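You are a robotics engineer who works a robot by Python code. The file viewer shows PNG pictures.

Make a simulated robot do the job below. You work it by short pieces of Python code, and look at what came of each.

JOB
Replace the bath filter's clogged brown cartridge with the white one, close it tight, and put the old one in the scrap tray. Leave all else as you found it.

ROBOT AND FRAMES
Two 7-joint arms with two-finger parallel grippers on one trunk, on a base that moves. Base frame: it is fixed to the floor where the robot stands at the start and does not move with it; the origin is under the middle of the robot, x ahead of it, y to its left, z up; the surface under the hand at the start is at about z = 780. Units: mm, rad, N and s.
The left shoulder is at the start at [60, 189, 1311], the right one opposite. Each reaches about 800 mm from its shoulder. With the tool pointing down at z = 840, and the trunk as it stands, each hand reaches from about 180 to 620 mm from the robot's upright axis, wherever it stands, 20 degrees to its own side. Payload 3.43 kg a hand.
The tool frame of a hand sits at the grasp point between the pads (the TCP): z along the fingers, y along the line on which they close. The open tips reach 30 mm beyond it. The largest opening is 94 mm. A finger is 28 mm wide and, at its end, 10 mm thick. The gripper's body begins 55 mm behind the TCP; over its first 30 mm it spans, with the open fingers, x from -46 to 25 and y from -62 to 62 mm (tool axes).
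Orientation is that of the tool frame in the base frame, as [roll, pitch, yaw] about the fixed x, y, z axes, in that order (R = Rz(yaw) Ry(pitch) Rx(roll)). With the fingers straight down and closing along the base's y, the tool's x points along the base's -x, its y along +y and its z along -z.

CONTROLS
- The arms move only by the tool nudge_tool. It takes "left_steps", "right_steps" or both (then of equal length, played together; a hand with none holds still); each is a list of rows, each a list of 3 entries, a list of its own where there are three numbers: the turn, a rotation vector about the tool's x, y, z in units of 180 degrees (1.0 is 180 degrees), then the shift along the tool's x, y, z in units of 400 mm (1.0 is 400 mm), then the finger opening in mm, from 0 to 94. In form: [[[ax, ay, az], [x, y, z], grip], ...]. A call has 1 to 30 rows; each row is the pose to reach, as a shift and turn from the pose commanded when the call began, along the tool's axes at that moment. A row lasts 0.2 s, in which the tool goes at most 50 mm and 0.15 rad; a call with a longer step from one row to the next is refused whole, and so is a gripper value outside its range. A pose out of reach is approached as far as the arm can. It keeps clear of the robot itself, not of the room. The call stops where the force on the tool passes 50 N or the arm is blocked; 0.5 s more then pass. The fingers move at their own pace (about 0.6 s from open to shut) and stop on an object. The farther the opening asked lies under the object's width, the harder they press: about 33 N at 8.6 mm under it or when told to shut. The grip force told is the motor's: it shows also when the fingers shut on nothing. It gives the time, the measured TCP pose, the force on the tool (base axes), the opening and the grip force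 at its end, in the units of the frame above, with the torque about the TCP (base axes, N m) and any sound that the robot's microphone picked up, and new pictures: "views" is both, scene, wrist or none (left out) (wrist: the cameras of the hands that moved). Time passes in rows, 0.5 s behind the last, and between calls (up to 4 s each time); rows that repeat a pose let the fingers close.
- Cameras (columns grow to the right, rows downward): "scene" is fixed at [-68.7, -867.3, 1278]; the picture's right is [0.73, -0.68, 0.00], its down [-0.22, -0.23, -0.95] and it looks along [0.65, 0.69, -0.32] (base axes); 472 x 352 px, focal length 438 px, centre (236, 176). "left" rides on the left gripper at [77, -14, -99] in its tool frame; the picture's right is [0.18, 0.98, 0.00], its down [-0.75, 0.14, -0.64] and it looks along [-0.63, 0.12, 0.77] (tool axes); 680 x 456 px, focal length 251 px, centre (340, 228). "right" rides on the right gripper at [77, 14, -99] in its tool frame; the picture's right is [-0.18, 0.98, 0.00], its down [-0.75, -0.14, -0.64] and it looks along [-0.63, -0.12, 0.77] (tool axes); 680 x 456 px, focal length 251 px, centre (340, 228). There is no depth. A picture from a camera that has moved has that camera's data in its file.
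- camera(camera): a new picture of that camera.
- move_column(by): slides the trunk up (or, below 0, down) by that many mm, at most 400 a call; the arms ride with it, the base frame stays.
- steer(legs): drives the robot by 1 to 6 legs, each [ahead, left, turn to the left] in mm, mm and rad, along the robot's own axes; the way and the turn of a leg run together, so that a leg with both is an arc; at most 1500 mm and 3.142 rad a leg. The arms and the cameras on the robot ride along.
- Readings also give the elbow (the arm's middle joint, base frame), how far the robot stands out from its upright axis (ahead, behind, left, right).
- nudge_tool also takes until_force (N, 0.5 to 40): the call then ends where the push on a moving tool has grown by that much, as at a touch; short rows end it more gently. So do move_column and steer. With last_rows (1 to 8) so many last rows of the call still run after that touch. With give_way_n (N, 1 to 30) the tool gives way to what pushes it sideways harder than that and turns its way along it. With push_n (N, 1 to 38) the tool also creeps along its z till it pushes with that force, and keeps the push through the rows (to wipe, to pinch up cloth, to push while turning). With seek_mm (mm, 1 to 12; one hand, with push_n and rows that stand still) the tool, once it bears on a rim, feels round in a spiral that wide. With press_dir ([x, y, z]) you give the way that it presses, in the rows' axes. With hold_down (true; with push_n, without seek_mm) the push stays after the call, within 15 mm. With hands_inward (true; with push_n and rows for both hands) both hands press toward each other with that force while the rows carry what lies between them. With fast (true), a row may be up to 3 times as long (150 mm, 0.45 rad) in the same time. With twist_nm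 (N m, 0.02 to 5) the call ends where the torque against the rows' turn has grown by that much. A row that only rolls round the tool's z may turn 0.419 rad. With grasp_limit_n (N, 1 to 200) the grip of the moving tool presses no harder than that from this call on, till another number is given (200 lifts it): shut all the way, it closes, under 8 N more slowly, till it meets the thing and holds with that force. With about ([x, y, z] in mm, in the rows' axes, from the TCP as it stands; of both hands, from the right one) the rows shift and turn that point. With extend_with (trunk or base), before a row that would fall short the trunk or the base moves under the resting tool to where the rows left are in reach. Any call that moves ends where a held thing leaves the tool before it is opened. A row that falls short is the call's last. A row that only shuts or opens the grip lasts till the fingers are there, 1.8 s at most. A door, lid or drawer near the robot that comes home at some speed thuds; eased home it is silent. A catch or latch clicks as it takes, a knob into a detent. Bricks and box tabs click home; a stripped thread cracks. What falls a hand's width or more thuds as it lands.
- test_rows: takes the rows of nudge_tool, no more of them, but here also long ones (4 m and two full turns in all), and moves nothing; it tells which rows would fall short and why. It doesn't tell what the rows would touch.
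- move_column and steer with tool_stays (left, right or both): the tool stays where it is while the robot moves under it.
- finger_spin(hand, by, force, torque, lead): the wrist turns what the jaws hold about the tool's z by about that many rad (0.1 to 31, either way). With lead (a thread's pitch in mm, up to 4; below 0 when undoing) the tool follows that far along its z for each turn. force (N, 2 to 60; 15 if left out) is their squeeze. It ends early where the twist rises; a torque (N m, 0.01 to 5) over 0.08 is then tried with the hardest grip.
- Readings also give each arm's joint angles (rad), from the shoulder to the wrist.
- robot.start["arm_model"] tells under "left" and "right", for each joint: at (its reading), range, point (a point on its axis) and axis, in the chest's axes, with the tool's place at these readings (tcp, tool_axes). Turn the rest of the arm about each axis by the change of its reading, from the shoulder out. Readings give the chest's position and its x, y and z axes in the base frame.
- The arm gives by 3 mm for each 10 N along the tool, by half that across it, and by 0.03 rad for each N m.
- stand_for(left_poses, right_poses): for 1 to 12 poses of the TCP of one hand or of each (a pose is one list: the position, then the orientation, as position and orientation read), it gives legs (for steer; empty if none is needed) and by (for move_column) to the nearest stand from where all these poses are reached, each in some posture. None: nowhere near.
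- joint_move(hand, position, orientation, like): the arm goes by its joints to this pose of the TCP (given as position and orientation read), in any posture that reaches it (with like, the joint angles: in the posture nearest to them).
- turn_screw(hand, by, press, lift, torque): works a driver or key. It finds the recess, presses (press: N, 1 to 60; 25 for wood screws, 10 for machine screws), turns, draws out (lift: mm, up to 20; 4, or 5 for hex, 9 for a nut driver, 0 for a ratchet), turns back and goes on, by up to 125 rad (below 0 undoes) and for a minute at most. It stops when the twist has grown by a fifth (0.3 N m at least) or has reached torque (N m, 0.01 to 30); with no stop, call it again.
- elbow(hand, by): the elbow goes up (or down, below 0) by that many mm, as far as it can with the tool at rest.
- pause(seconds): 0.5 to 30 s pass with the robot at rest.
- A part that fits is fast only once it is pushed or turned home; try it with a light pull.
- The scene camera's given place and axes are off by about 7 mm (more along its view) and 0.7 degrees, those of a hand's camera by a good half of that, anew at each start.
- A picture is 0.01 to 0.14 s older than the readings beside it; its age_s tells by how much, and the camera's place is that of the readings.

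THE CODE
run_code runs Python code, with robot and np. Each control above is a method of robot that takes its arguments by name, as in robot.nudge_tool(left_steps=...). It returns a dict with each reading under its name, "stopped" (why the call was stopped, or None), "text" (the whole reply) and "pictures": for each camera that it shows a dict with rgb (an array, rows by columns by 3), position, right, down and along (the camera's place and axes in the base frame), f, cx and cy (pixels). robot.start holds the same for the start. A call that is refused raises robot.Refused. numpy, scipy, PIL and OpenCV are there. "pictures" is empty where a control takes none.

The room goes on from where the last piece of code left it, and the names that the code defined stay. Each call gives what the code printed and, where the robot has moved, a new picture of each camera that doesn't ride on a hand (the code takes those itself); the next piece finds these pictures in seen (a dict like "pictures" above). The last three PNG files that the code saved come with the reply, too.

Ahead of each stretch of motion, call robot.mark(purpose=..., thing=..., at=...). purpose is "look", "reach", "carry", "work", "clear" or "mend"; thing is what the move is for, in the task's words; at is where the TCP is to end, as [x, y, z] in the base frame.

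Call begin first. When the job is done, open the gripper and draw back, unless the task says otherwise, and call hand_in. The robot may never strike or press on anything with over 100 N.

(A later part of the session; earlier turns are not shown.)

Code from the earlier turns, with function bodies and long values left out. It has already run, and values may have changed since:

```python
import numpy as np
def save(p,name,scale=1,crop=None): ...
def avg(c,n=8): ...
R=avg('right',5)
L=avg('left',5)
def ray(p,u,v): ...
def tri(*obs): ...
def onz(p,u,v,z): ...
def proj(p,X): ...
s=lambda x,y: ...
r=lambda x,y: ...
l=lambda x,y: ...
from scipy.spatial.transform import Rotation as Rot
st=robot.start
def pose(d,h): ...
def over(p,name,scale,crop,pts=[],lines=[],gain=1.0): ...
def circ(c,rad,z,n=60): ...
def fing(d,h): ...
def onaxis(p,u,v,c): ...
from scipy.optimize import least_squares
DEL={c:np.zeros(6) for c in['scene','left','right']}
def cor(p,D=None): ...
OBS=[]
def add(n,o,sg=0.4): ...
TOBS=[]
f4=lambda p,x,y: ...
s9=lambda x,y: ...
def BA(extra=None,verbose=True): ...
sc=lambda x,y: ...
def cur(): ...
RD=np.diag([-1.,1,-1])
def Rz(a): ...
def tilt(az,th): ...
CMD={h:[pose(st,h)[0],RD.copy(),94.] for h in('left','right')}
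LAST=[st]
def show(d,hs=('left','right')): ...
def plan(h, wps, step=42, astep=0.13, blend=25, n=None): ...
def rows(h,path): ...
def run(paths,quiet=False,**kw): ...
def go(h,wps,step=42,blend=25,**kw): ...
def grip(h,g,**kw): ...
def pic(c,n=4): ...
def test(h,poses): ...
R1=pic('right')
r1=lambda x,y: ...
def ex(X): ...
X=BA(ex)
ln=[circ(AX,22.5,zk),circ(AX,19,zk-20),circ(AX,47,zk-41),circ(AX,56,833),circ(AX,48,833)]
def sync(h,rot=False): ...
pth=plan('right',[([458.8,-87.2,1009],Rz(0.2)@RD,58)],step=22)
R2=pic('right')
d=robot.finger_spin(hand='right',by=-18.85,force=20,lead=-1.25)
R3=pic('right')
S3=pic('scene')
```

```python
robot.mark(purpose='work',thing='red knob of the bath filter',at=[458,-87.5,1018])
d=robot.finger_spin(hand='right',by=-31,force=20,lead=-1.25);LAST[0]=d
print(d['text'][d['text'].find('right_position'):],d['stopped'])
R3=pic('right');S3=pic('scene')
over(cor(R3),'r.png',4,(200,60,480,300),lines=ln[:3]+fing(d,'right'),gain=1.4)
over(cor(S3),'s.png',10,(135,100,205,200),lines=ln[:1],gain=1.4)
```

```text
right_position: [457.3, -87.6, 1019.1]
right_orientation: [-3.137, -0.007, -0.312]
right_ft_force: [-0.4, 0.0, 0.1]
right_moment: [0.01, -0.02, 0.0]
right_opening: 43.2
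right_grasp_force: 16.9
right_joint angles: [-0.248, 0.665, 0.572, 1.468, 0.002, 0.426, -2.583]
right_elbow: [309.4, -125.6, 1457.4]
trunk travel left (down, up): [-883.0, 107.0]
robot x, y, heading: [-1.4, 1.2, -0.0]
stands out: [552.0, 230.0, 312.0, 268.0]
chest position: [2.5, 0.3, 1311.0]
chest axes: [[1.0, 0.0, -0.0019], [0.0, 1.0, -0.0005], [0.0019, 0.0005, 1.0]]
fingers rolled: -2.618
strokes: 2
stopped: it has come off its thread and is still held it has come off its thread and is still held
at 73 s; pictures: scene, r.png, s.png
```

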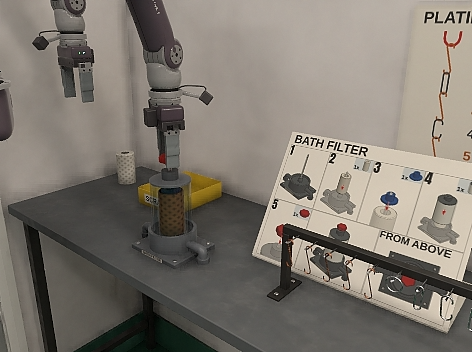

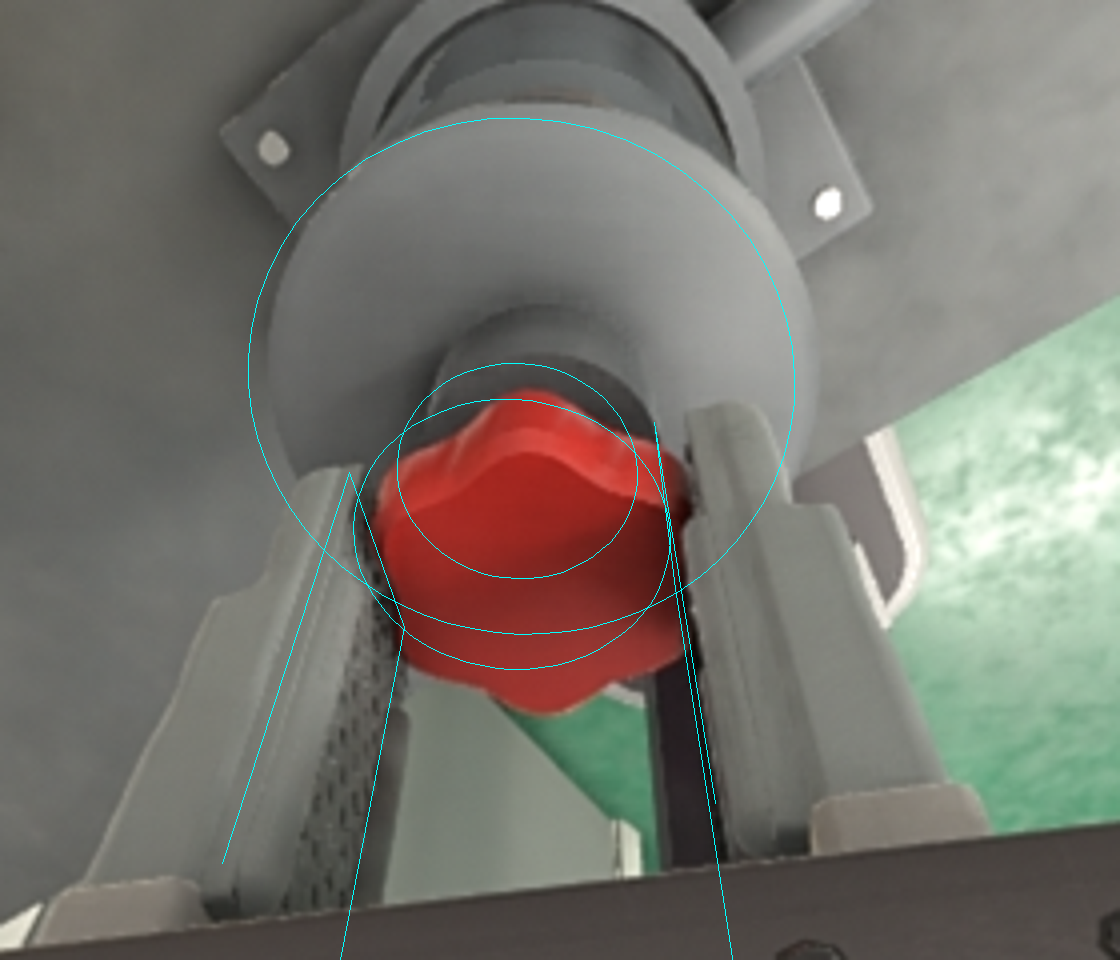

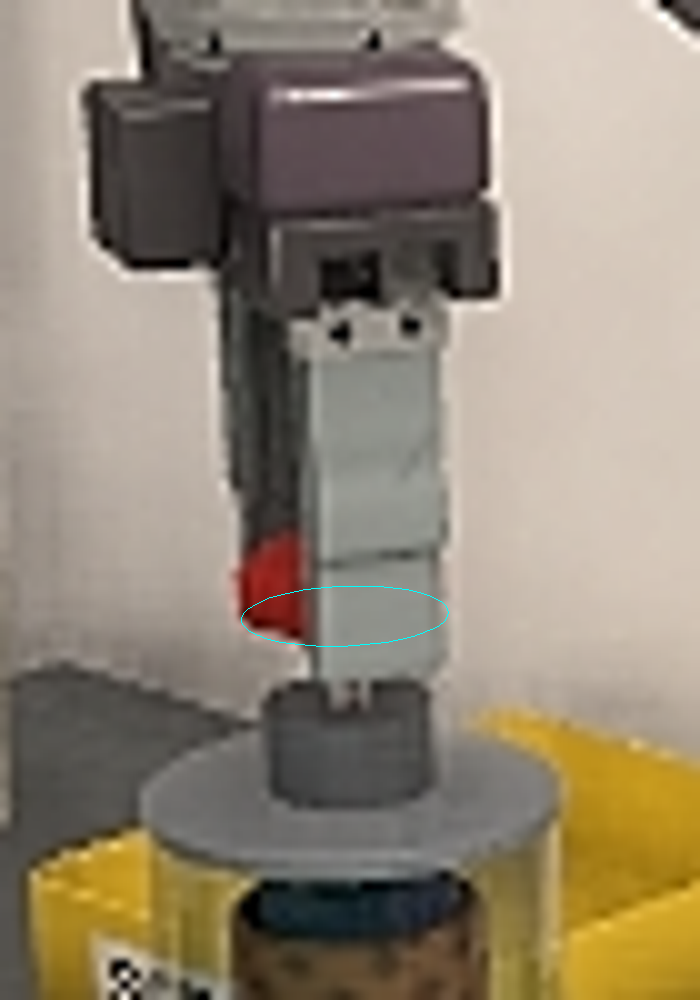

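```python
for p in (R,R1,R2,R3):
    P,Rm=pose(p['rd'],'right');print((Rm.T@(p['position']-P)).round(1),(Rm.T@p['along']).round(4),(Rm.T@p['right']).round(4))
P,Rm=pose(st,'left');print((Rm.T@(L['position']-P)).round(1),(Rm.T@L['along']).round(4))
KOFF=d
MOUNT={}
for h,p in(('left',L),('right',R)):
    P,Rm=pose(st,h);MOUNT[h]=(Rm.T@(p['position']-P),Rm.T@np.c_[p['right'],p['down'],p['along']])
def cor(p,D=None):
    d=(D or DEL)[p['cam']]
    if p['cam']=='scene': o=np.array(p['position']);M=np.c_[p['right'],p['down'],p['along']]
    else:
        P,Rm=pose(p['rd'],p['cam']);o=P+Rm@MOUNT[p['cam']][0];M=Rm@MOUNT[p['cam']][1]
    M2=M@Rot.from_rotvec(d[3:]).as_matrix()
    q=dict(p);q['position']=o+M@d[:3];q['right'],q['down'],q['along']=M2.T
    return q
r3=lambda x,y:(R3,200+x/4,60+y/4)
print([ (k,((proj(cor(R3),X[k])-[200,60])*4).round()) for k in 'ABCD'])
add('D',r3(273,148));add('C',r3(828,203))
X=BA(ex)
AX=X['K'][:2].copy();zk=X['K'][2]
ln=[circ(AX,22.5,zk+11),circ(AX,19,zk-20),circ(AX,47,zk-41),circ(AX,56,833),circ(AX,48,833)]
over(cor(R3),'r.png',4,(200,40,480,280),lines=ln+fing(d,'right'),pts=[X[k] for k in 'ABCD'],gain=1.4)
```

```text
[  77.7   13.2 -100.8] [-0.6321 -0.1188  0.7657] [-0.1834  0.983   0.001 ]
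[  76.8   14.1 -100.4] [-0.6321 -0.1184  0.7659] [-1.846e-01  9.828e-01 -5.000e-04]
[ 78.8  12.9 -99.6] [-0.6322 -0.1172  0.7659] [-0.1844  0.9829 -0.0017]
[ 78.3  16.2 -99.8] [-0.6308 -0.1189  0.7669] [-0.1835  0.983   0.0015]
[ 76.8 -14.2 -99.1] [-0.6321  0.1166  0.766 ]
[('A', array([490., 423.])), ('B', array([822., 201.])), ('C', array([ 633., -178.])), ('D', array([269., 147.]))]
rms 12.682691613167155 max 65.80498707061906 25
scene [-29.3  -5.6  91.6] [ 0.2  -0.4   0.31] [1.9 2.1 2.6] [0.14 0.12 0.13]
left [  4.9  -0.  -21.5] [-0.34 -2.6   0.12] [0.3 0.6 0.9] [0.11 0.1  0.08]
right [ -0.2  -1.8 -19. ] [-0.3   0.2  -0.58] [0.3 0.6 0.9] [0.1  0.07 0.08]
[ 16.1  55.9  31.6  43.2  36.9  20.3 -84.4]
A [390.9 -35.9 836.2] [0.4 0.4 1.2]
B [ 386.4 -154.5  838.1] [0.4 0.4 1.2]
C [ 469.3 -148.   839.6] [0.3 0.3 1.2]
D [488.2 -27.9 836.4] [0.3 0.3 1.2]
K [ 435.5  -89.8 1026.1] [0.4 0.3 1.2]
T1 [524.6 194.2 863. ] [1.5 1.3 2.3]
T2 [695.9 216.  868.9] [2.6 1.7 2.7]
W [585.8 369.2 914. ] [1.3 1.3 1.7]
at 73 s; pictures: r.png
```

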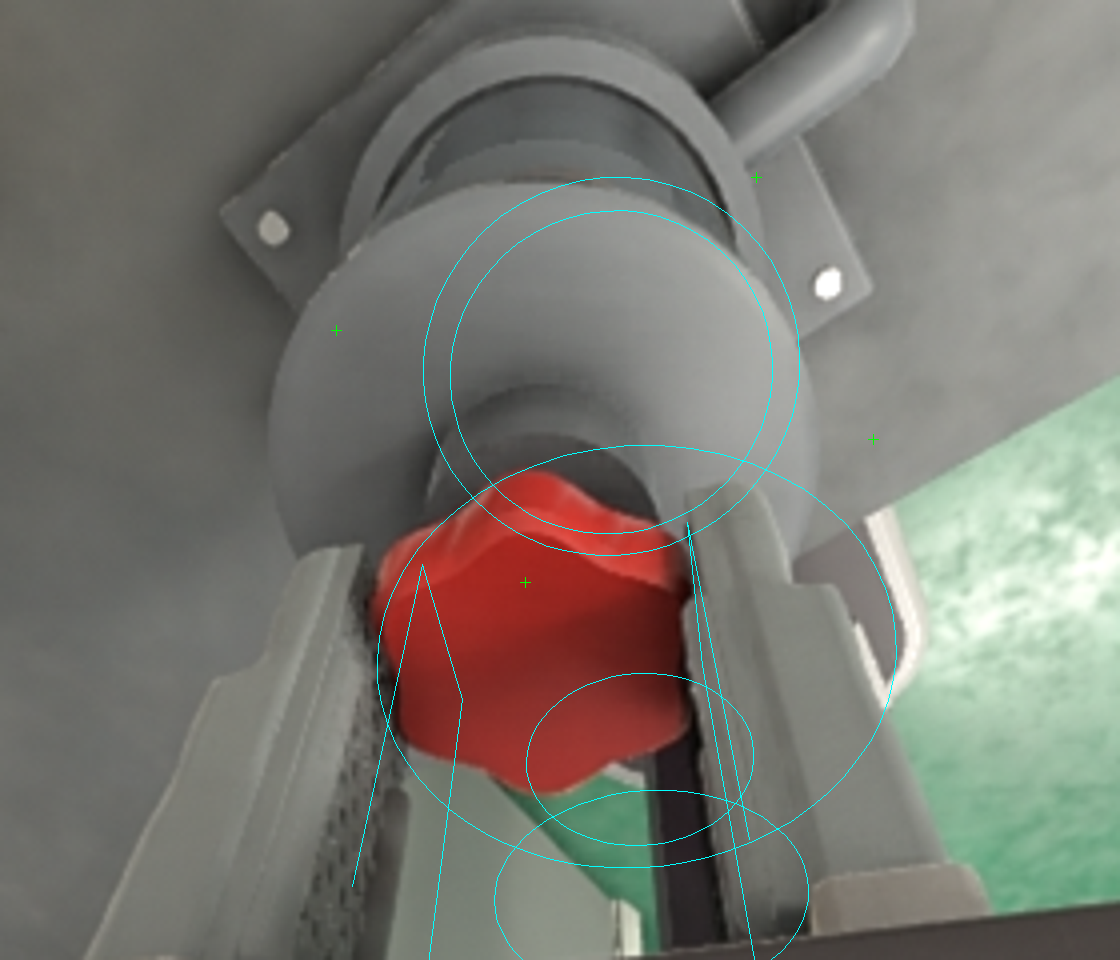

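```python
OBS.pop();add('B',r3(828,203))
print([(p['position'],p['along']) for p in [robot.camera(camera='right')['pictures']['right'] for i in range(3)]])
print([(p['position'],p['along']) for p in [robot.camera(camera='left')['pictures']['left'] for i in range(2)]],d['left_position'],L['position'])
def orth(M):
    u,_,vt=np.linalg.svd(M);return u@vt
al=np.array([-0.6318,-0.118,0.7661]);ri=np.array([-0.1837,0.983,0])
MOUNT['right']=(np.array([77,14.3,-99.3]),orth(np.c_[ri,np.cross(al,ri),al]))
al=al*[1,-1,1];ri=ri*[-1,1,1]
MOUNT['left']=(np.array([77,-14.3,-99.3]),orth(np.c_[ri,np.cross(al,ri),al]))
WC=[0.5]
def tcp_of(p):
    h=p['cam'];P,Rm=pose(p['rd'],h)
    R2_=orth(np.c_[p['right'],p['down'],p['along']])@MOUNT[h][1].T;P2=p['position']-R2_@MOUNT[h][0]
    w=WC[0];return (1-w)*P+w*P2,orth((1-w)*Rm+w*R2_)
def cor(p,D=None):
    d=(D or DEL)[p['cam']]
    if p['cam']=='scene': o=np.array(p['position']);M=np.c_[p['right'],p['down'],p['along']]
    else:
        P,Rm=tcp_of(p);o=P+Rm@MOUNT[p['cam']][0];M=Rm@MOUNT[p['cam']][1]
    M2=M@Rot.from_rotvec(d[3:]).as_matrix()
    q=dict(p);q['position']=o+M@d[:3];q['right'],q['down'],q['along']=M2.T
    return q
def BA(extra=None,verbose=True):
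    names=sorted({o[3] for o in OBS})
    cams=['scene','left','right']
    for c in cams: DEL[c]=np.zeros(6)
    X0={n:tri(*[(cor(o[0]),o[1],o[2]) for o in OBS if o[3]==n])[0] for n in names}
    x0=np.r_[np.zeros(18),[14,49,30,25,45,25,-65],np.concatenate([X0[n] for n in names])]
    def unpack(x):
        return {c:x[6*i:6*i+6] for i,c in enumerate(cams)},x[18:25],{n:x[25+3*i:28+3*i] for i,n in enumerate(names)}
    def res(x):
        D,g,X=unpack(x);out=[];C={}
        def cc(p):
            if id(p) not in C: C[id(p)]=cor(p,D)
            return C[id(p)]
        for p,u,v,n,sg in OBS: out+=list((proj(cc(p),X[n])-[u,v])/sg)
        for p,u,v,h,k,sg in TOBS:
            t=np.array([k[1]*g[0],k[2]*g[1],g[2]]) if k[0]=='f' else np.array([g[3],k[2]*g[4+k[1]],g[6]])
            P,Rm=pose(p['rd'],h) if p['cam']=='scene' else tcp_of(p);out+=list((proj(cc(p),P+Rm@t)-[u,v])/sg)
        for c in cams:
            k=1 if c=='scene' else .55
            out+=list(D[c][:3]/(5*k))+list(D[c][3:]/(0.008*k))
        out+=[(g[0]-14)/1,(g[1]-48)/3,(g[2]-30)/0.7,(g[3]-25)/5]
        if extra: out+=extra(X)
        return np.array(out)
    so=least_squares(res,x0,x_scale='jac',loss='soft_l1',f_scale=1.5)
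    D,g,X=unpack(so.x)
    print('rms',np.sqrt(np.mean(so.fun**2)),'max',np.abs(so.fun).max(),np.abs(so.fun).argmax()//2,'K',X['K'].round(1))
    if verbose:
        for c in cams: print(c,D[c][:3].round(1),np.degrees(D[c][3:]).round(2))
        print(g.round(1))
        for n in names: print(n,X[n].round(1))
    for c in cams: DEL[c]=D[c].copy()
    return X
for w in (0,1,0.5):
    WC[0]=w;X=BA(ex,w==0.5)
AX=X['K'][:2].copy();zk=X['K'][2]
ln=[circ(AX,22.5,zk+11),circ(AX,19,zk-20),circ(AX,47,zk-41),circ(AX,56,833),circ(AX,48,833)]
over(cor(R3),'r.png',4,(200,40,480,280),lines=ln+fing(d,'right'),pts=[X[k] for k in 'ABCD'],gain=1.4)
for p in (R,R1,R2,R3): WC[0]=1;print(tcp_of(p)[0].round(1),p['rd']['right_position'])
WC[0]=0.5
```

```text
[(array([ 526. , -127.3, 1119.4]), array([-0.5576,  0.3085, -0.7707])), (array([ 526. , -127.3, 1119.4]), array([-0.5576,  0.3085, -0.7707])), (array([ 526. , -127.3, 1119.4]), array([-0.5576,  0.3085, -0.7707]))]
[(array([ 339.2,  235.7, 1223. ]), array([ 0.6291,  0.1163, -0.7685])), (array([ 339.2,  235.7, 1223. ]), array([ 0.6291,  0.1163, -0.7685]))] [415.7, 249.8, 1123.7] [ 339.1  235.4 1223. ]
rms 0.7140424199083341 max 5.506029937499919 20 K [457.8 -88.2 994.7]
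rms 0.7083456645390879 max 5.485453542732823 20 K [458.8 -89.  994.5]
rms 0.6979837834436813 max 5.4997599499685 20 K [458.3 -88.6 994.6]
scene [-1.1 -4.1  7.4] [-0.5  -0.1  -0.44]
left [-2.   0.7  1.6] [ 0.43 -0.17  0.3 ]
right [ 2.7 -0.9  2.1] [ 0.03  0.16 -0.24]
[ 14.   48.3  29.9  24.1  40.1  22.1 -64.4]
A [398.1 -32.5 793.8]
B [ 413.2 -157.7  793.8]
C [ 518.7 -144.9  793.8]
D [503.7 -19.6 793.8]
K [458.3 -88.6 994.6]
T1 [544.5 205.7 830.3]
T2 [731.2 231.8 832. ]
W [609.6 388.4 882.4]
[ 321.6 -138.  1170.7] [322.3, -136.8, 1169.2]
[ 460.6  -89.6 1052.2] [460.3, -89.3, 1051.1]
[ 455.9  -89.9 1010. ] [457.3, -88.3, 1009.7]
[ 458.1  -89.8 1019.5] [457.3, -87.6, 1019.1]
at 73 s; pictures: r.png
```

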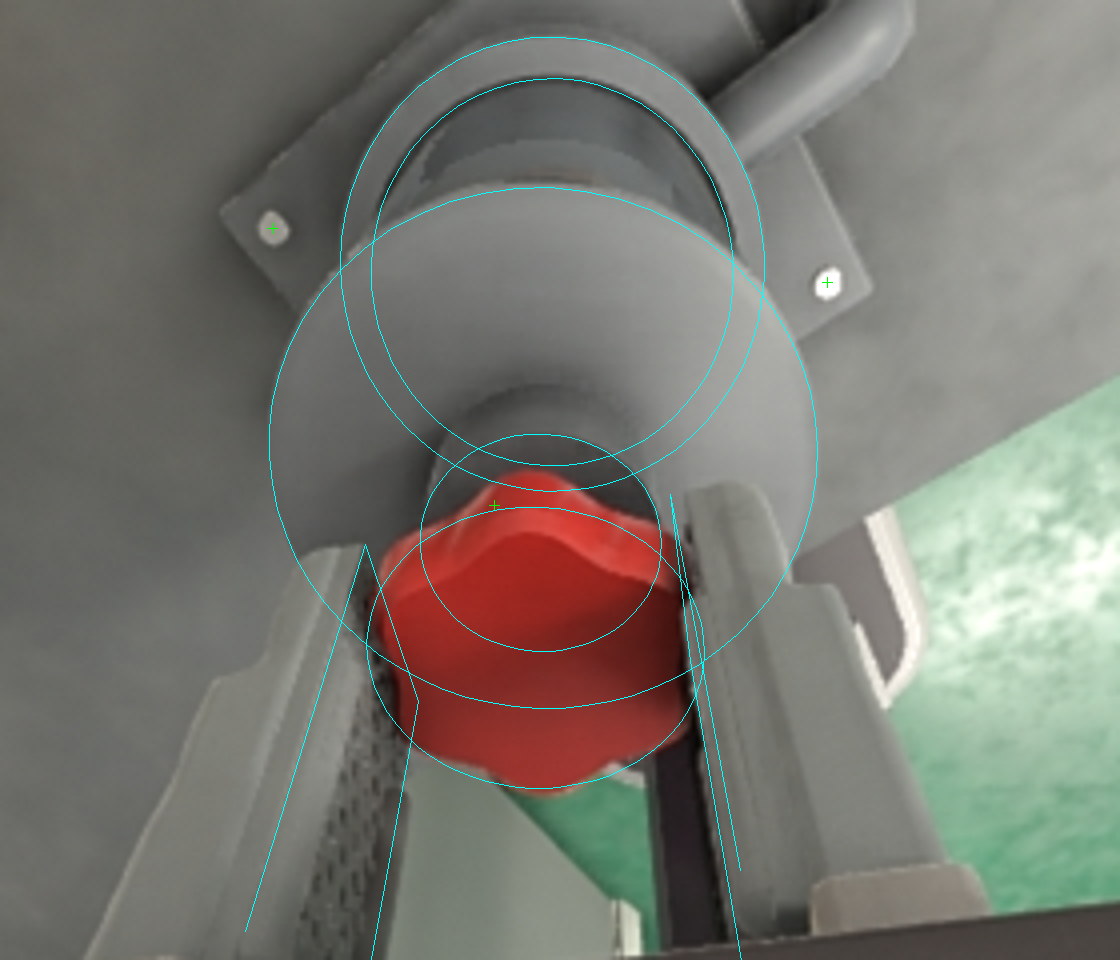

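```python
sync('right');CMD['right'][1]=Rz(np.pi-0.312)@RD;CMD['right'][2]=0
robot.mark(purpose='carry',thing='red knob of the bath filter',at=[395,55,813])
d=go('right',[([457.5,-88,1050],Rz(2.7)@RD,0),([395,55,1030],Rz(0.6)@RD),([395,55,900],RD),([395,55,824],RD)],blend=30)
Lk=pic('left');Rk=pic('right');Sk=pic('scene')
over(cor(Lk),'l.png',5,(60,0,300,160),lines=fing(d,'right')+[circ([395,55],9,780)],gain=1.3)
over(cor(Rk),'r.png',4,(200,60,480,300),gain=1.4)
over(cor(Sk),'s.png',8,(70,140,200,260),gain=1.4)
```

```text
t 78.3 stopped: None chest [1.7, 0.2, 1311.3] {}
  right [394.2, 55.7, 822.3] [3.137, 0.01, -3.138] F [0.0, -0.9, 0.4] M [0.02, -0.03, 0.01] open 42.8 32.1 q [-0.634, 1.307, 0.536, 0.998, -0.01, 0.286, 0.641]
    meas-cmd [-0.8  0.7 -1.7] [ 0.0046 -0.01    0.0036]
at 78 s; pictures: scene, l.png, r.png, s.png
```

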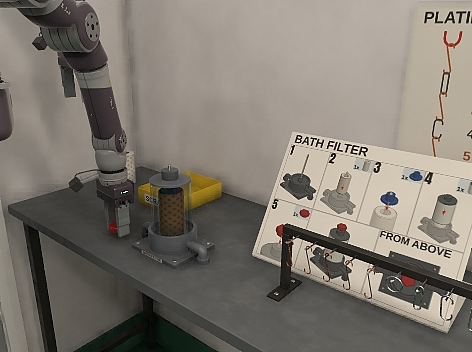

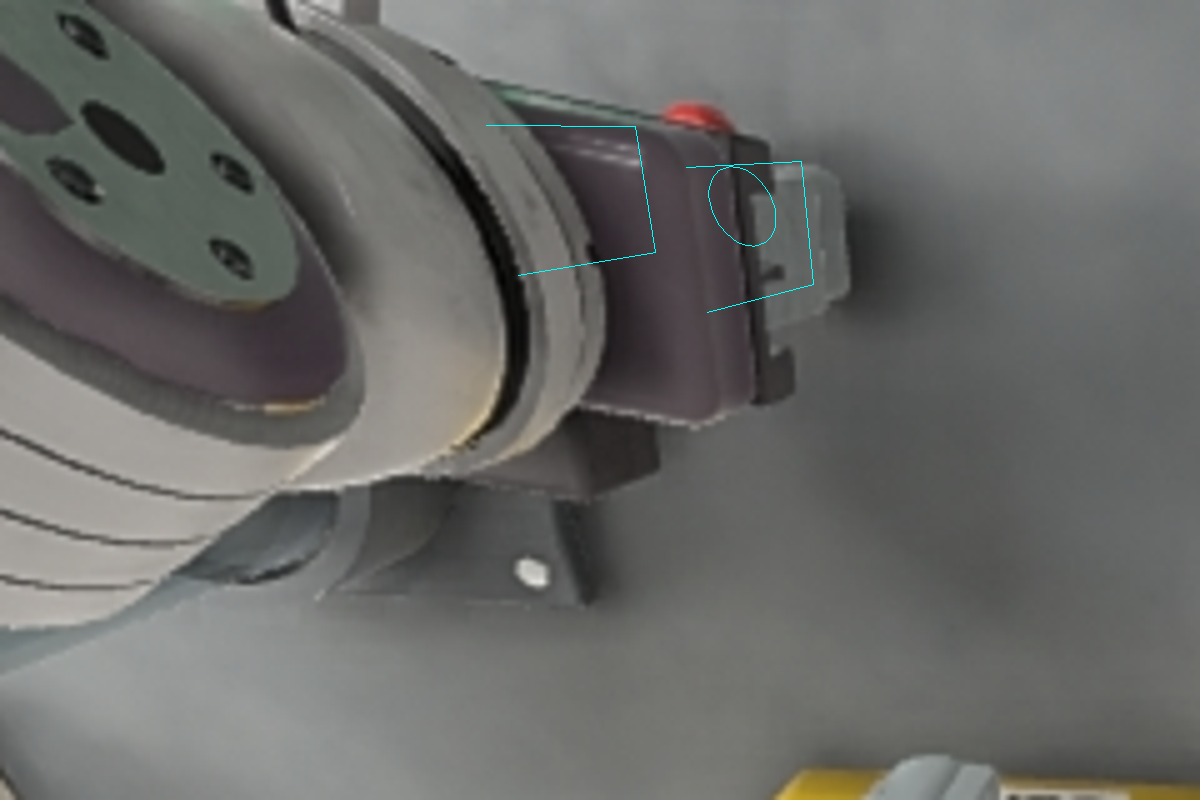

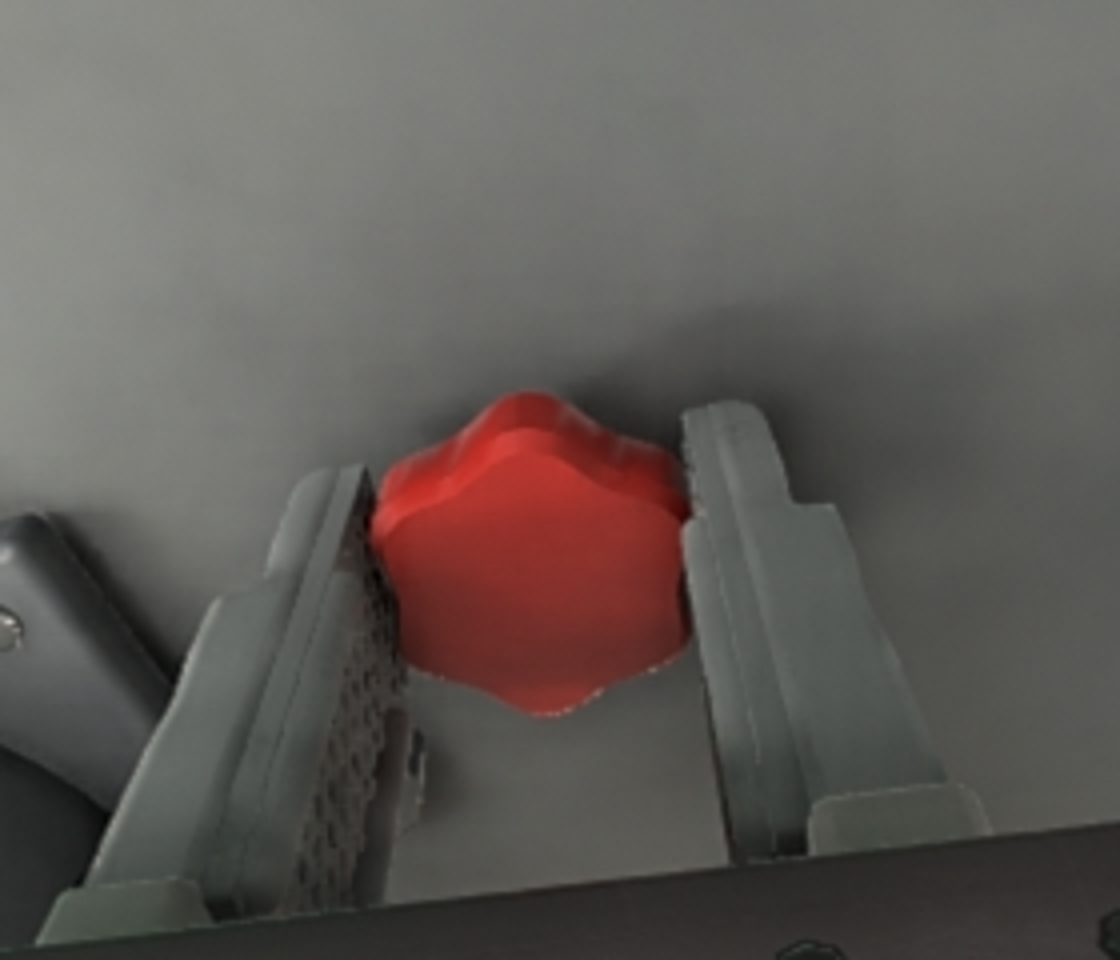

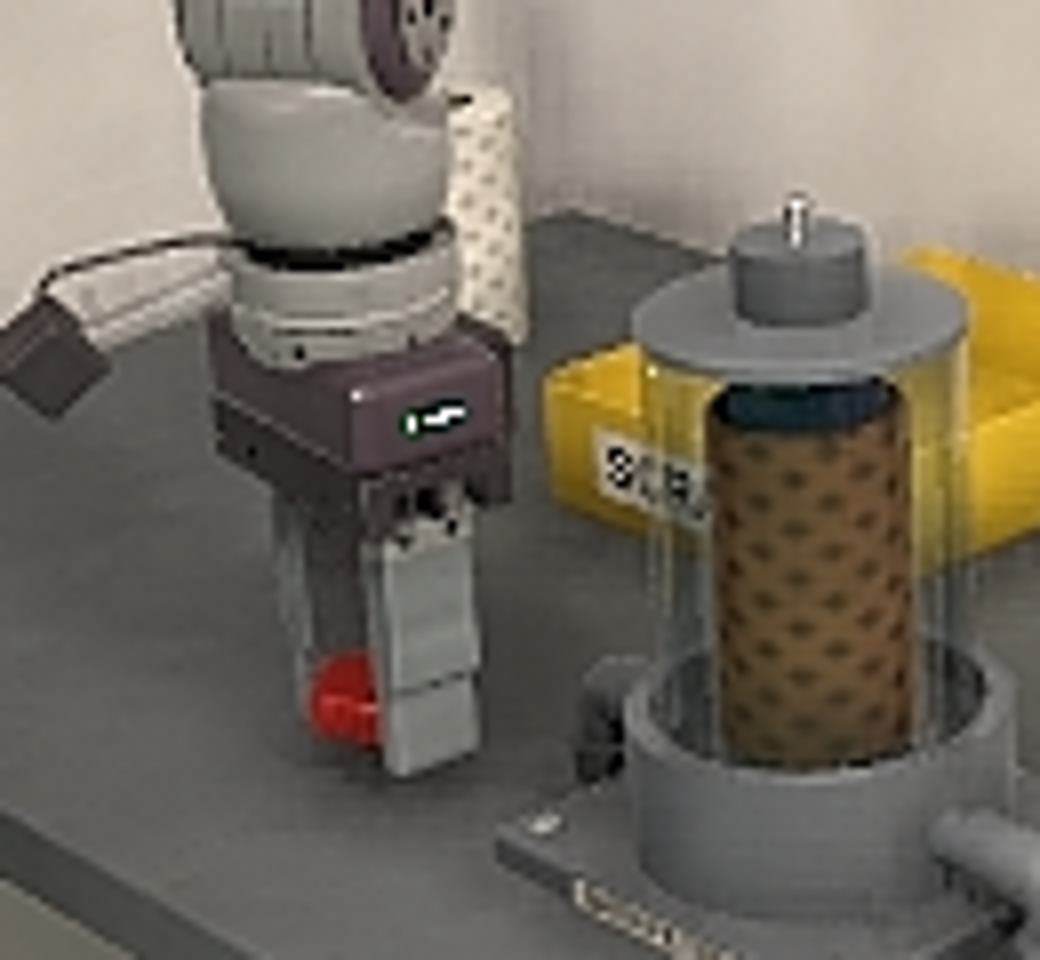

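```python
print('rod top',onaxis(cor(Sk),70+797/8,140+197/8,AX))
d=go('right',[([395,55,808],RD,0)],step=2.5,until_force=3)
Rk2=pic('right');Sk=pic('scene')
over(cor(Rk2),'r.png',4,(200,60,480,300),gain=1.4)
over(cor(Sk),'s.png',12,(90,200,150,250),gain=1.6)
```

```text
rod top [458.18627909 -88.52731579 987.2172543 ]
t 80.3 stopped: stopped in row 7 (right hand): the force on the tool changed by as much as was asked; the commanded pose now lies on the row's line, as far along as the tool got chest [1.7, 0.2, 1311.3] {}
  right [396.3, 55.9, 813.2] [3.138, 0.01, -3.136] F [0.2, -0.2, -0.2] M [-0.04, 0.01, 0.0] open 42.8 32.4 q [-0.632, 1.353, 0.517, 0.962, -0.01, 0.297, 0.635]
    meas-cmd [1.3 0.9 5.2] [ 0.0036 -0.01    0.0056]
at 80 s; pictures: scene, r.png, s.png
```

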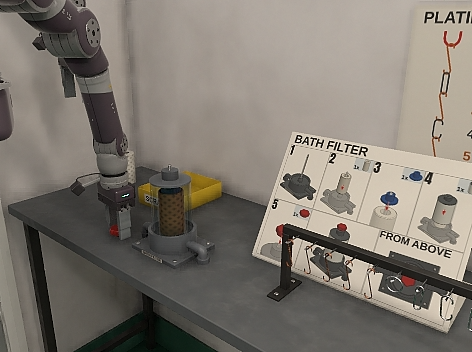

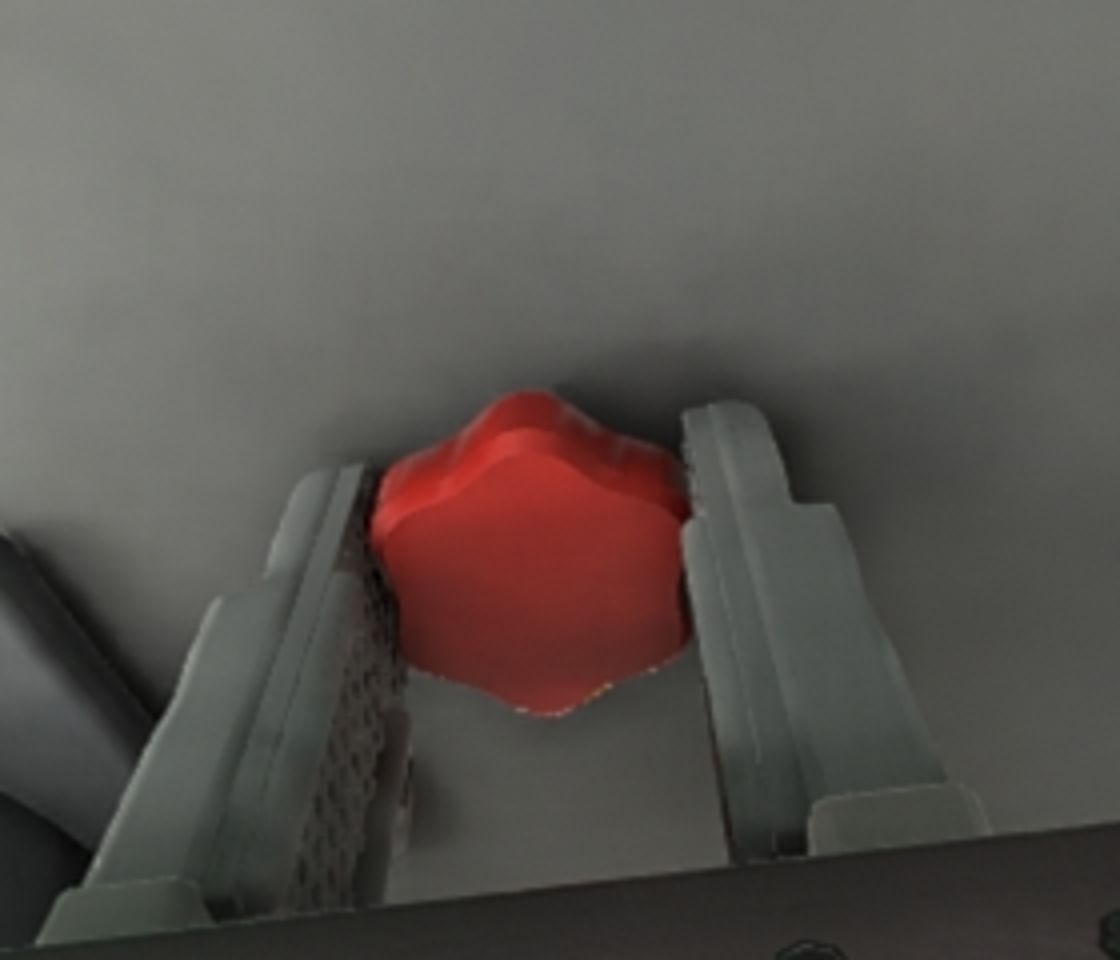

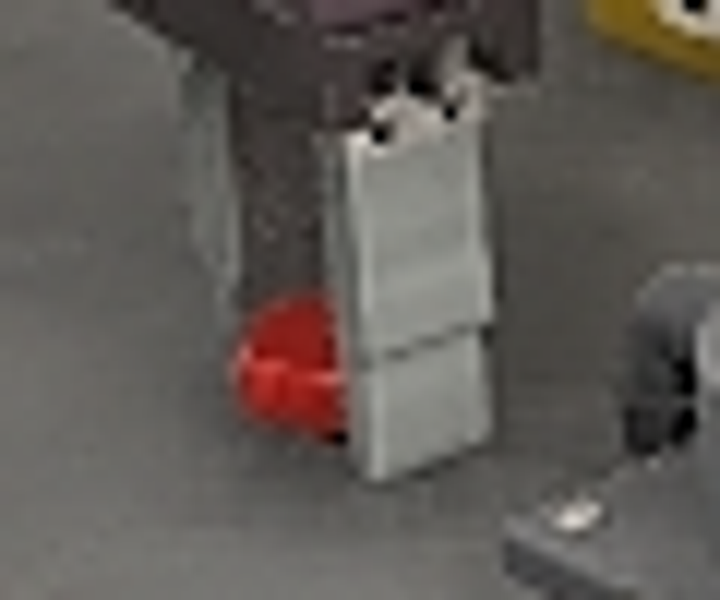

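```python
KSET=d
CMD['right'][0]=np.array([395.3,55.7,813.0]);CMD['right'][1]=Rot.from_rotvec([0.004,-0.009,0.004]).as_matrix()@RD
robot.mark(purpose='clear',thing='red knob of the bath filter',at=[395,55,850])
p0,R0,_=CMD['right']
d=run({'right':[(p0,R0,48),(p0,R0,58)]},quiet=True)
robot.mark(purpose='reach',thing='bowl of the bath filter',at=[458,-88.4,987.5])
d=go('right',[([395,55,900],RD,62),([400,45,1030]),([440,-50,1050]),([458,-88.4,1035]),([458,-88.4,987.5],RD,62)],blend=24)
Rb=pic('right');Sb=pic('scene');Lb=pic('left')
print(tcp_of(Rb)[0])
over(cor(Rb),'r.png',4,(200,60,480,300),lines=[circ(AX,19,974.6),circ(AX,4,987)]+fing(d,'right'),gain=1.4)
over(cor(Sb),'s.png',8,(70,140,200,260),gain=1.4)
over(cor(Lb),'l.png',8,(150,0,270,90),lines=[circ([395.3,55.7],22.5,800)],gain=1.3)
```

```text
Traceback (most recent call last):
  File "code17", line 8, in <module>
    d=go('right',[([395,55,900],RD,62),([400,45,1030]),([440,-50,1050]),([458,-88.4,1035]),([458,-88.4,987.5],RD,62)],blend=24)
  File "code7", line 44, in go
    def go(h,wps,step=42,blend=25,**kw): return run({h:plan(h,wps,step=step,blend=blend)},**kw)
                                                       ~~~~^^^^^^^^^^^^^^^^^^^^^^^^^^^^^
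  File "code7", line 20, in plan
    seg=[max(np.linalg.norm(b[0]-a[0]),Rot.from_matrix(a[1].T@b[1]).magnitude()/astep*step,1e-3) for a,b in zip(K,K[1:])]
                                                       ~~~~~~^~~~~
ValueError: matmul: Input operand 1 does not have enough dimensions (has 0, gufunc core with signature (n?,k),(k,m?)->(n?,m?) requires 1)
at 81 s; pictures: scene
```

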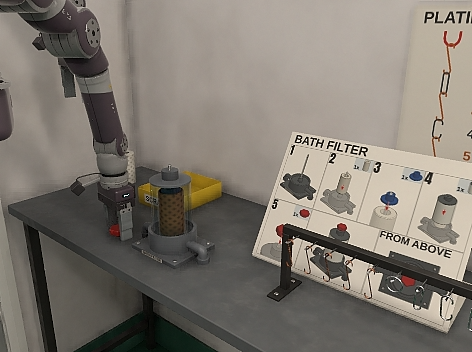

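```python
_plan=plan
def plan(h,wps,**k): return _plan(h,[(w,) if np.isscalar(w[0]) else w for w in wps],**k)
Rk3=pic('right');KOPEN=LAST[0]
d=go('right',[([395,55,900],RD,62),([400,45,1030]),([440,-50,1050]),([458,-88.4,1035]),([458,-88.4,987.5],RD,62)],blend=24)
Rb=pic('right');Sb=pic('scene');Lb=pic('left')
print(tcp_of(Rb)[0])
over(cor(Rb),'r.png',4,(200,60,480,300),lines=[circ(AX,19,974.6),circ(AX,4,987)]+fing(d,'right'),gain=1.4)
over(cor(Sb),'s.png',8,(70,140,200,260),gain=1.4)
over(cor(Lb),'l.png',8,(150,0,270,90),lines=[circ([395.3,55.7],22.5,800)],gain=1.3)
```

```text
t 83.6 stopped: None chest [2.6, -0.1, 1311.2] {}
  right [458.1, -89.1, 988.1] [-3.139, 0.0, 3.138] F [1.0, 0.8, 0.2] M [0.02, 0.03, 0.01] open 62.1 0.2 q [-0.246, 0.749, 0.595, 1.396, -0.003, 0.401, 0.253]
    meas-cmd [ 0.1 -0.7  0.6] [-0.0026  0.     -0.0036]
[458.20156146 -89.18587962 988.296992  ]
at 84 s; pictures: scene, r.png, s.png, l.png
```

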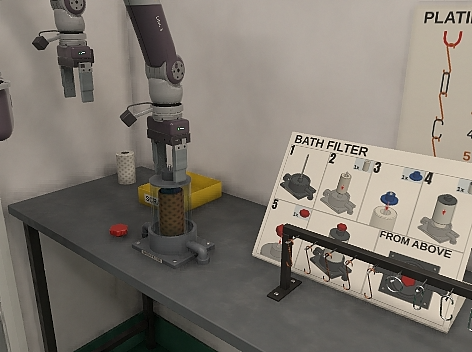

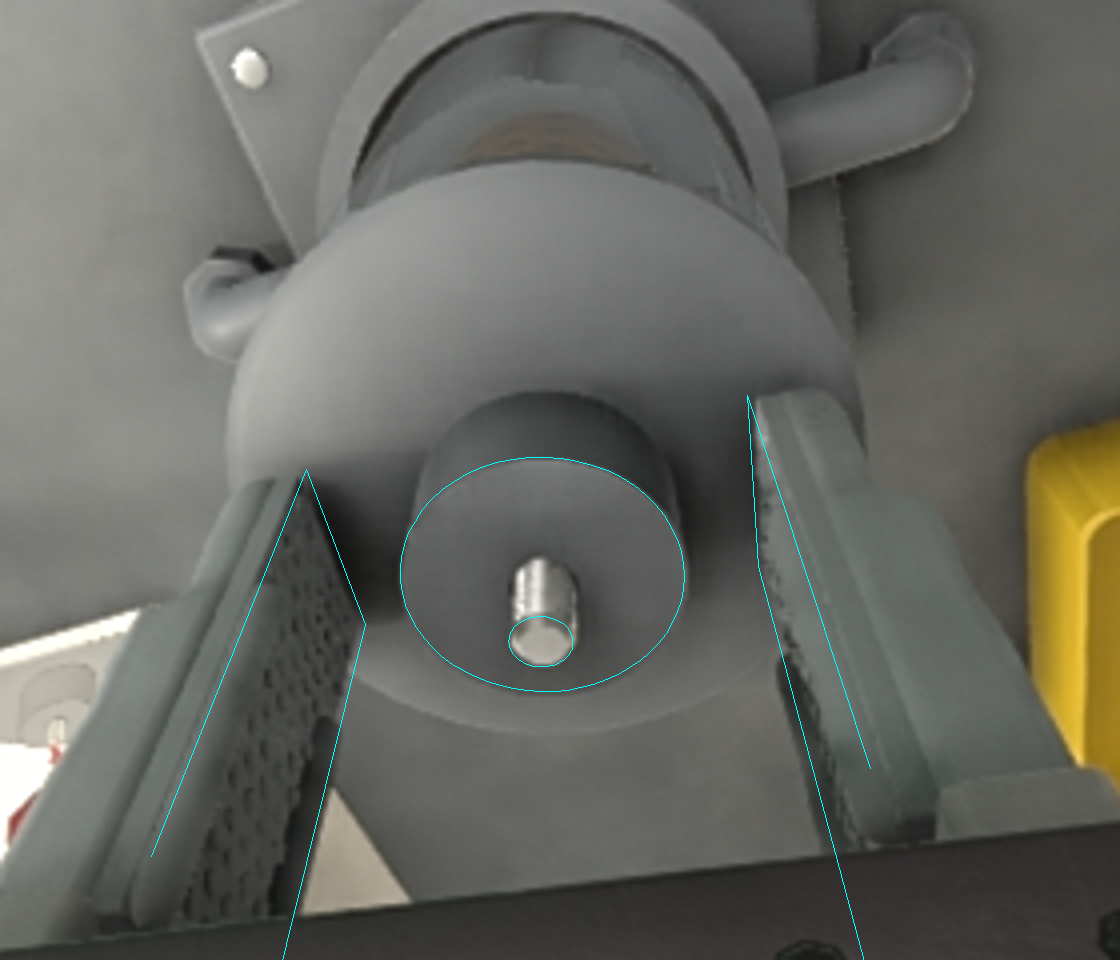

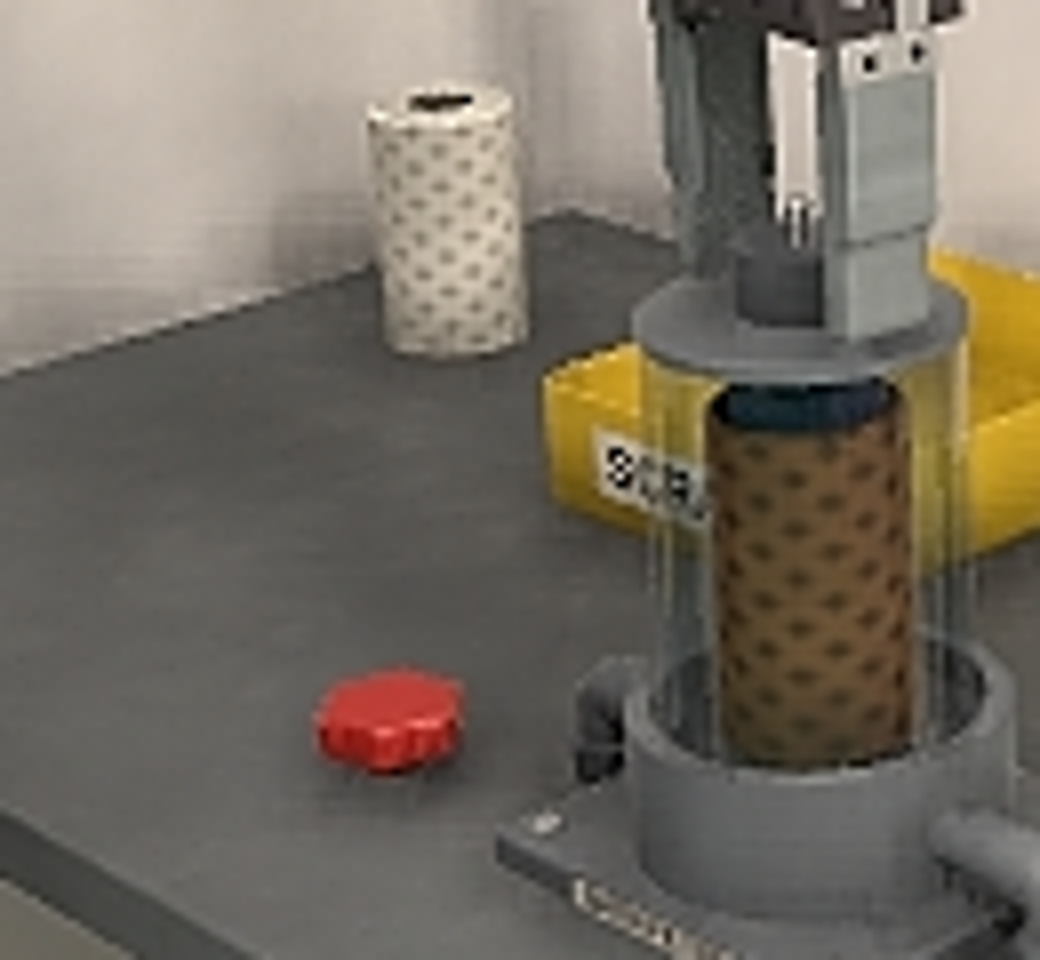

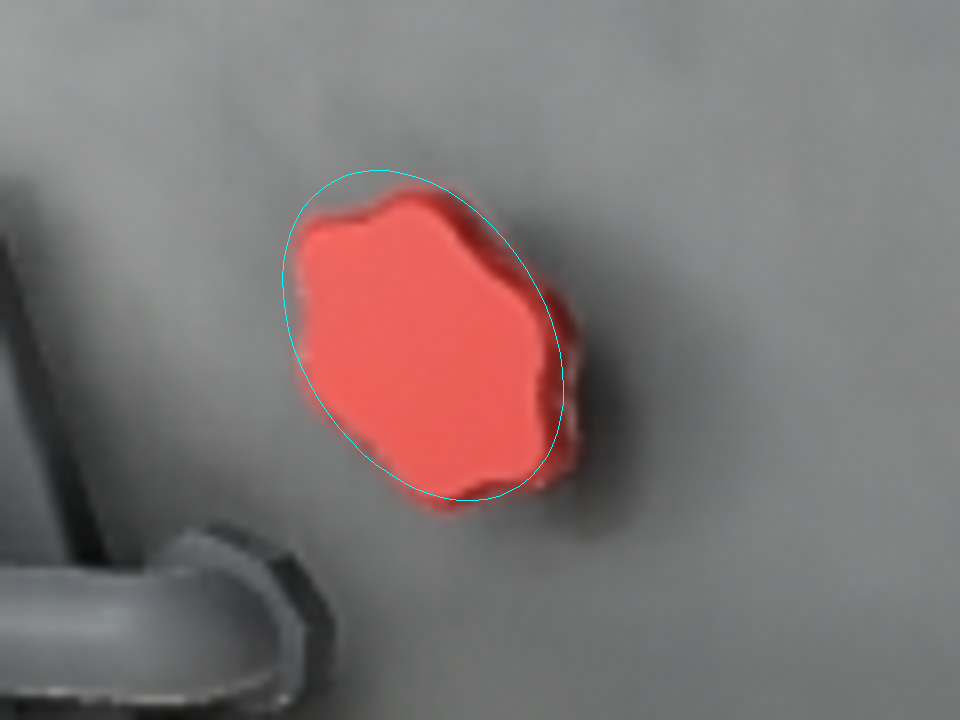

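```python
d=grip('right',0);BG=d
Rbg=pic('right')
robot.mark(purpose='carry',thing='bowl of the bath filter',at=[458,-88.4,1180])
p0,R0,_=CMD['right']
d=run({'right':[(p0+[0,0,z],RD,0) for z in (2,6,12,20,32,50,75,105,135,165,185,193)]})
Rb2=pic('right');Sb2=pic('scene');Lb2=pic('left')
over(cor(Rb2),'r.png',4,(200,60,480,300),gain=1.4)
over(cor(Sb2),'s.png',5,(100,60,240,270),lines=[circ(AX,47,820+193)],gain=1.4)
over(cor(Lb2),'l.png',3,(0,0,300,300),gain=1.3)
```

```text
t 84.7 stopped: None chest [2.9, 0.2, 1311.2] {}
  right [458.6, -88.8, 987.3] [-3.138, 0.0, 3.14] F [-0.6, 0.0, -0.3] M [-0.03, 0.01, -0.03] open 37.3 32.9 q [-0.246, 0.749, 0.593, 1.395, -0.005, 0.403, 0.253]
    meas-cmd [ 0.6 -0.4 -0.2] [-0.0036  0.     -0.0016]
t 87.5 stopped: None chest [2.9, -0.1, 1311.2] {}
  right [459.1, -88.8, 1181.5] [-3.139, 0.0, 3.14] F [-0.6, 0.6, -2.3] M [-0.03, -0.02, 0.0] open 37.3 32.8 q [-0.246, 0.347, 0.431, 1.559, -0.002, 0.803, 0.25]
    meas-cmd [ 1.1 -0.4  1. ] [-0.0026  0.     -0.0016]
at 87 s; pictures: scene, r.png, s.png, l.png
```

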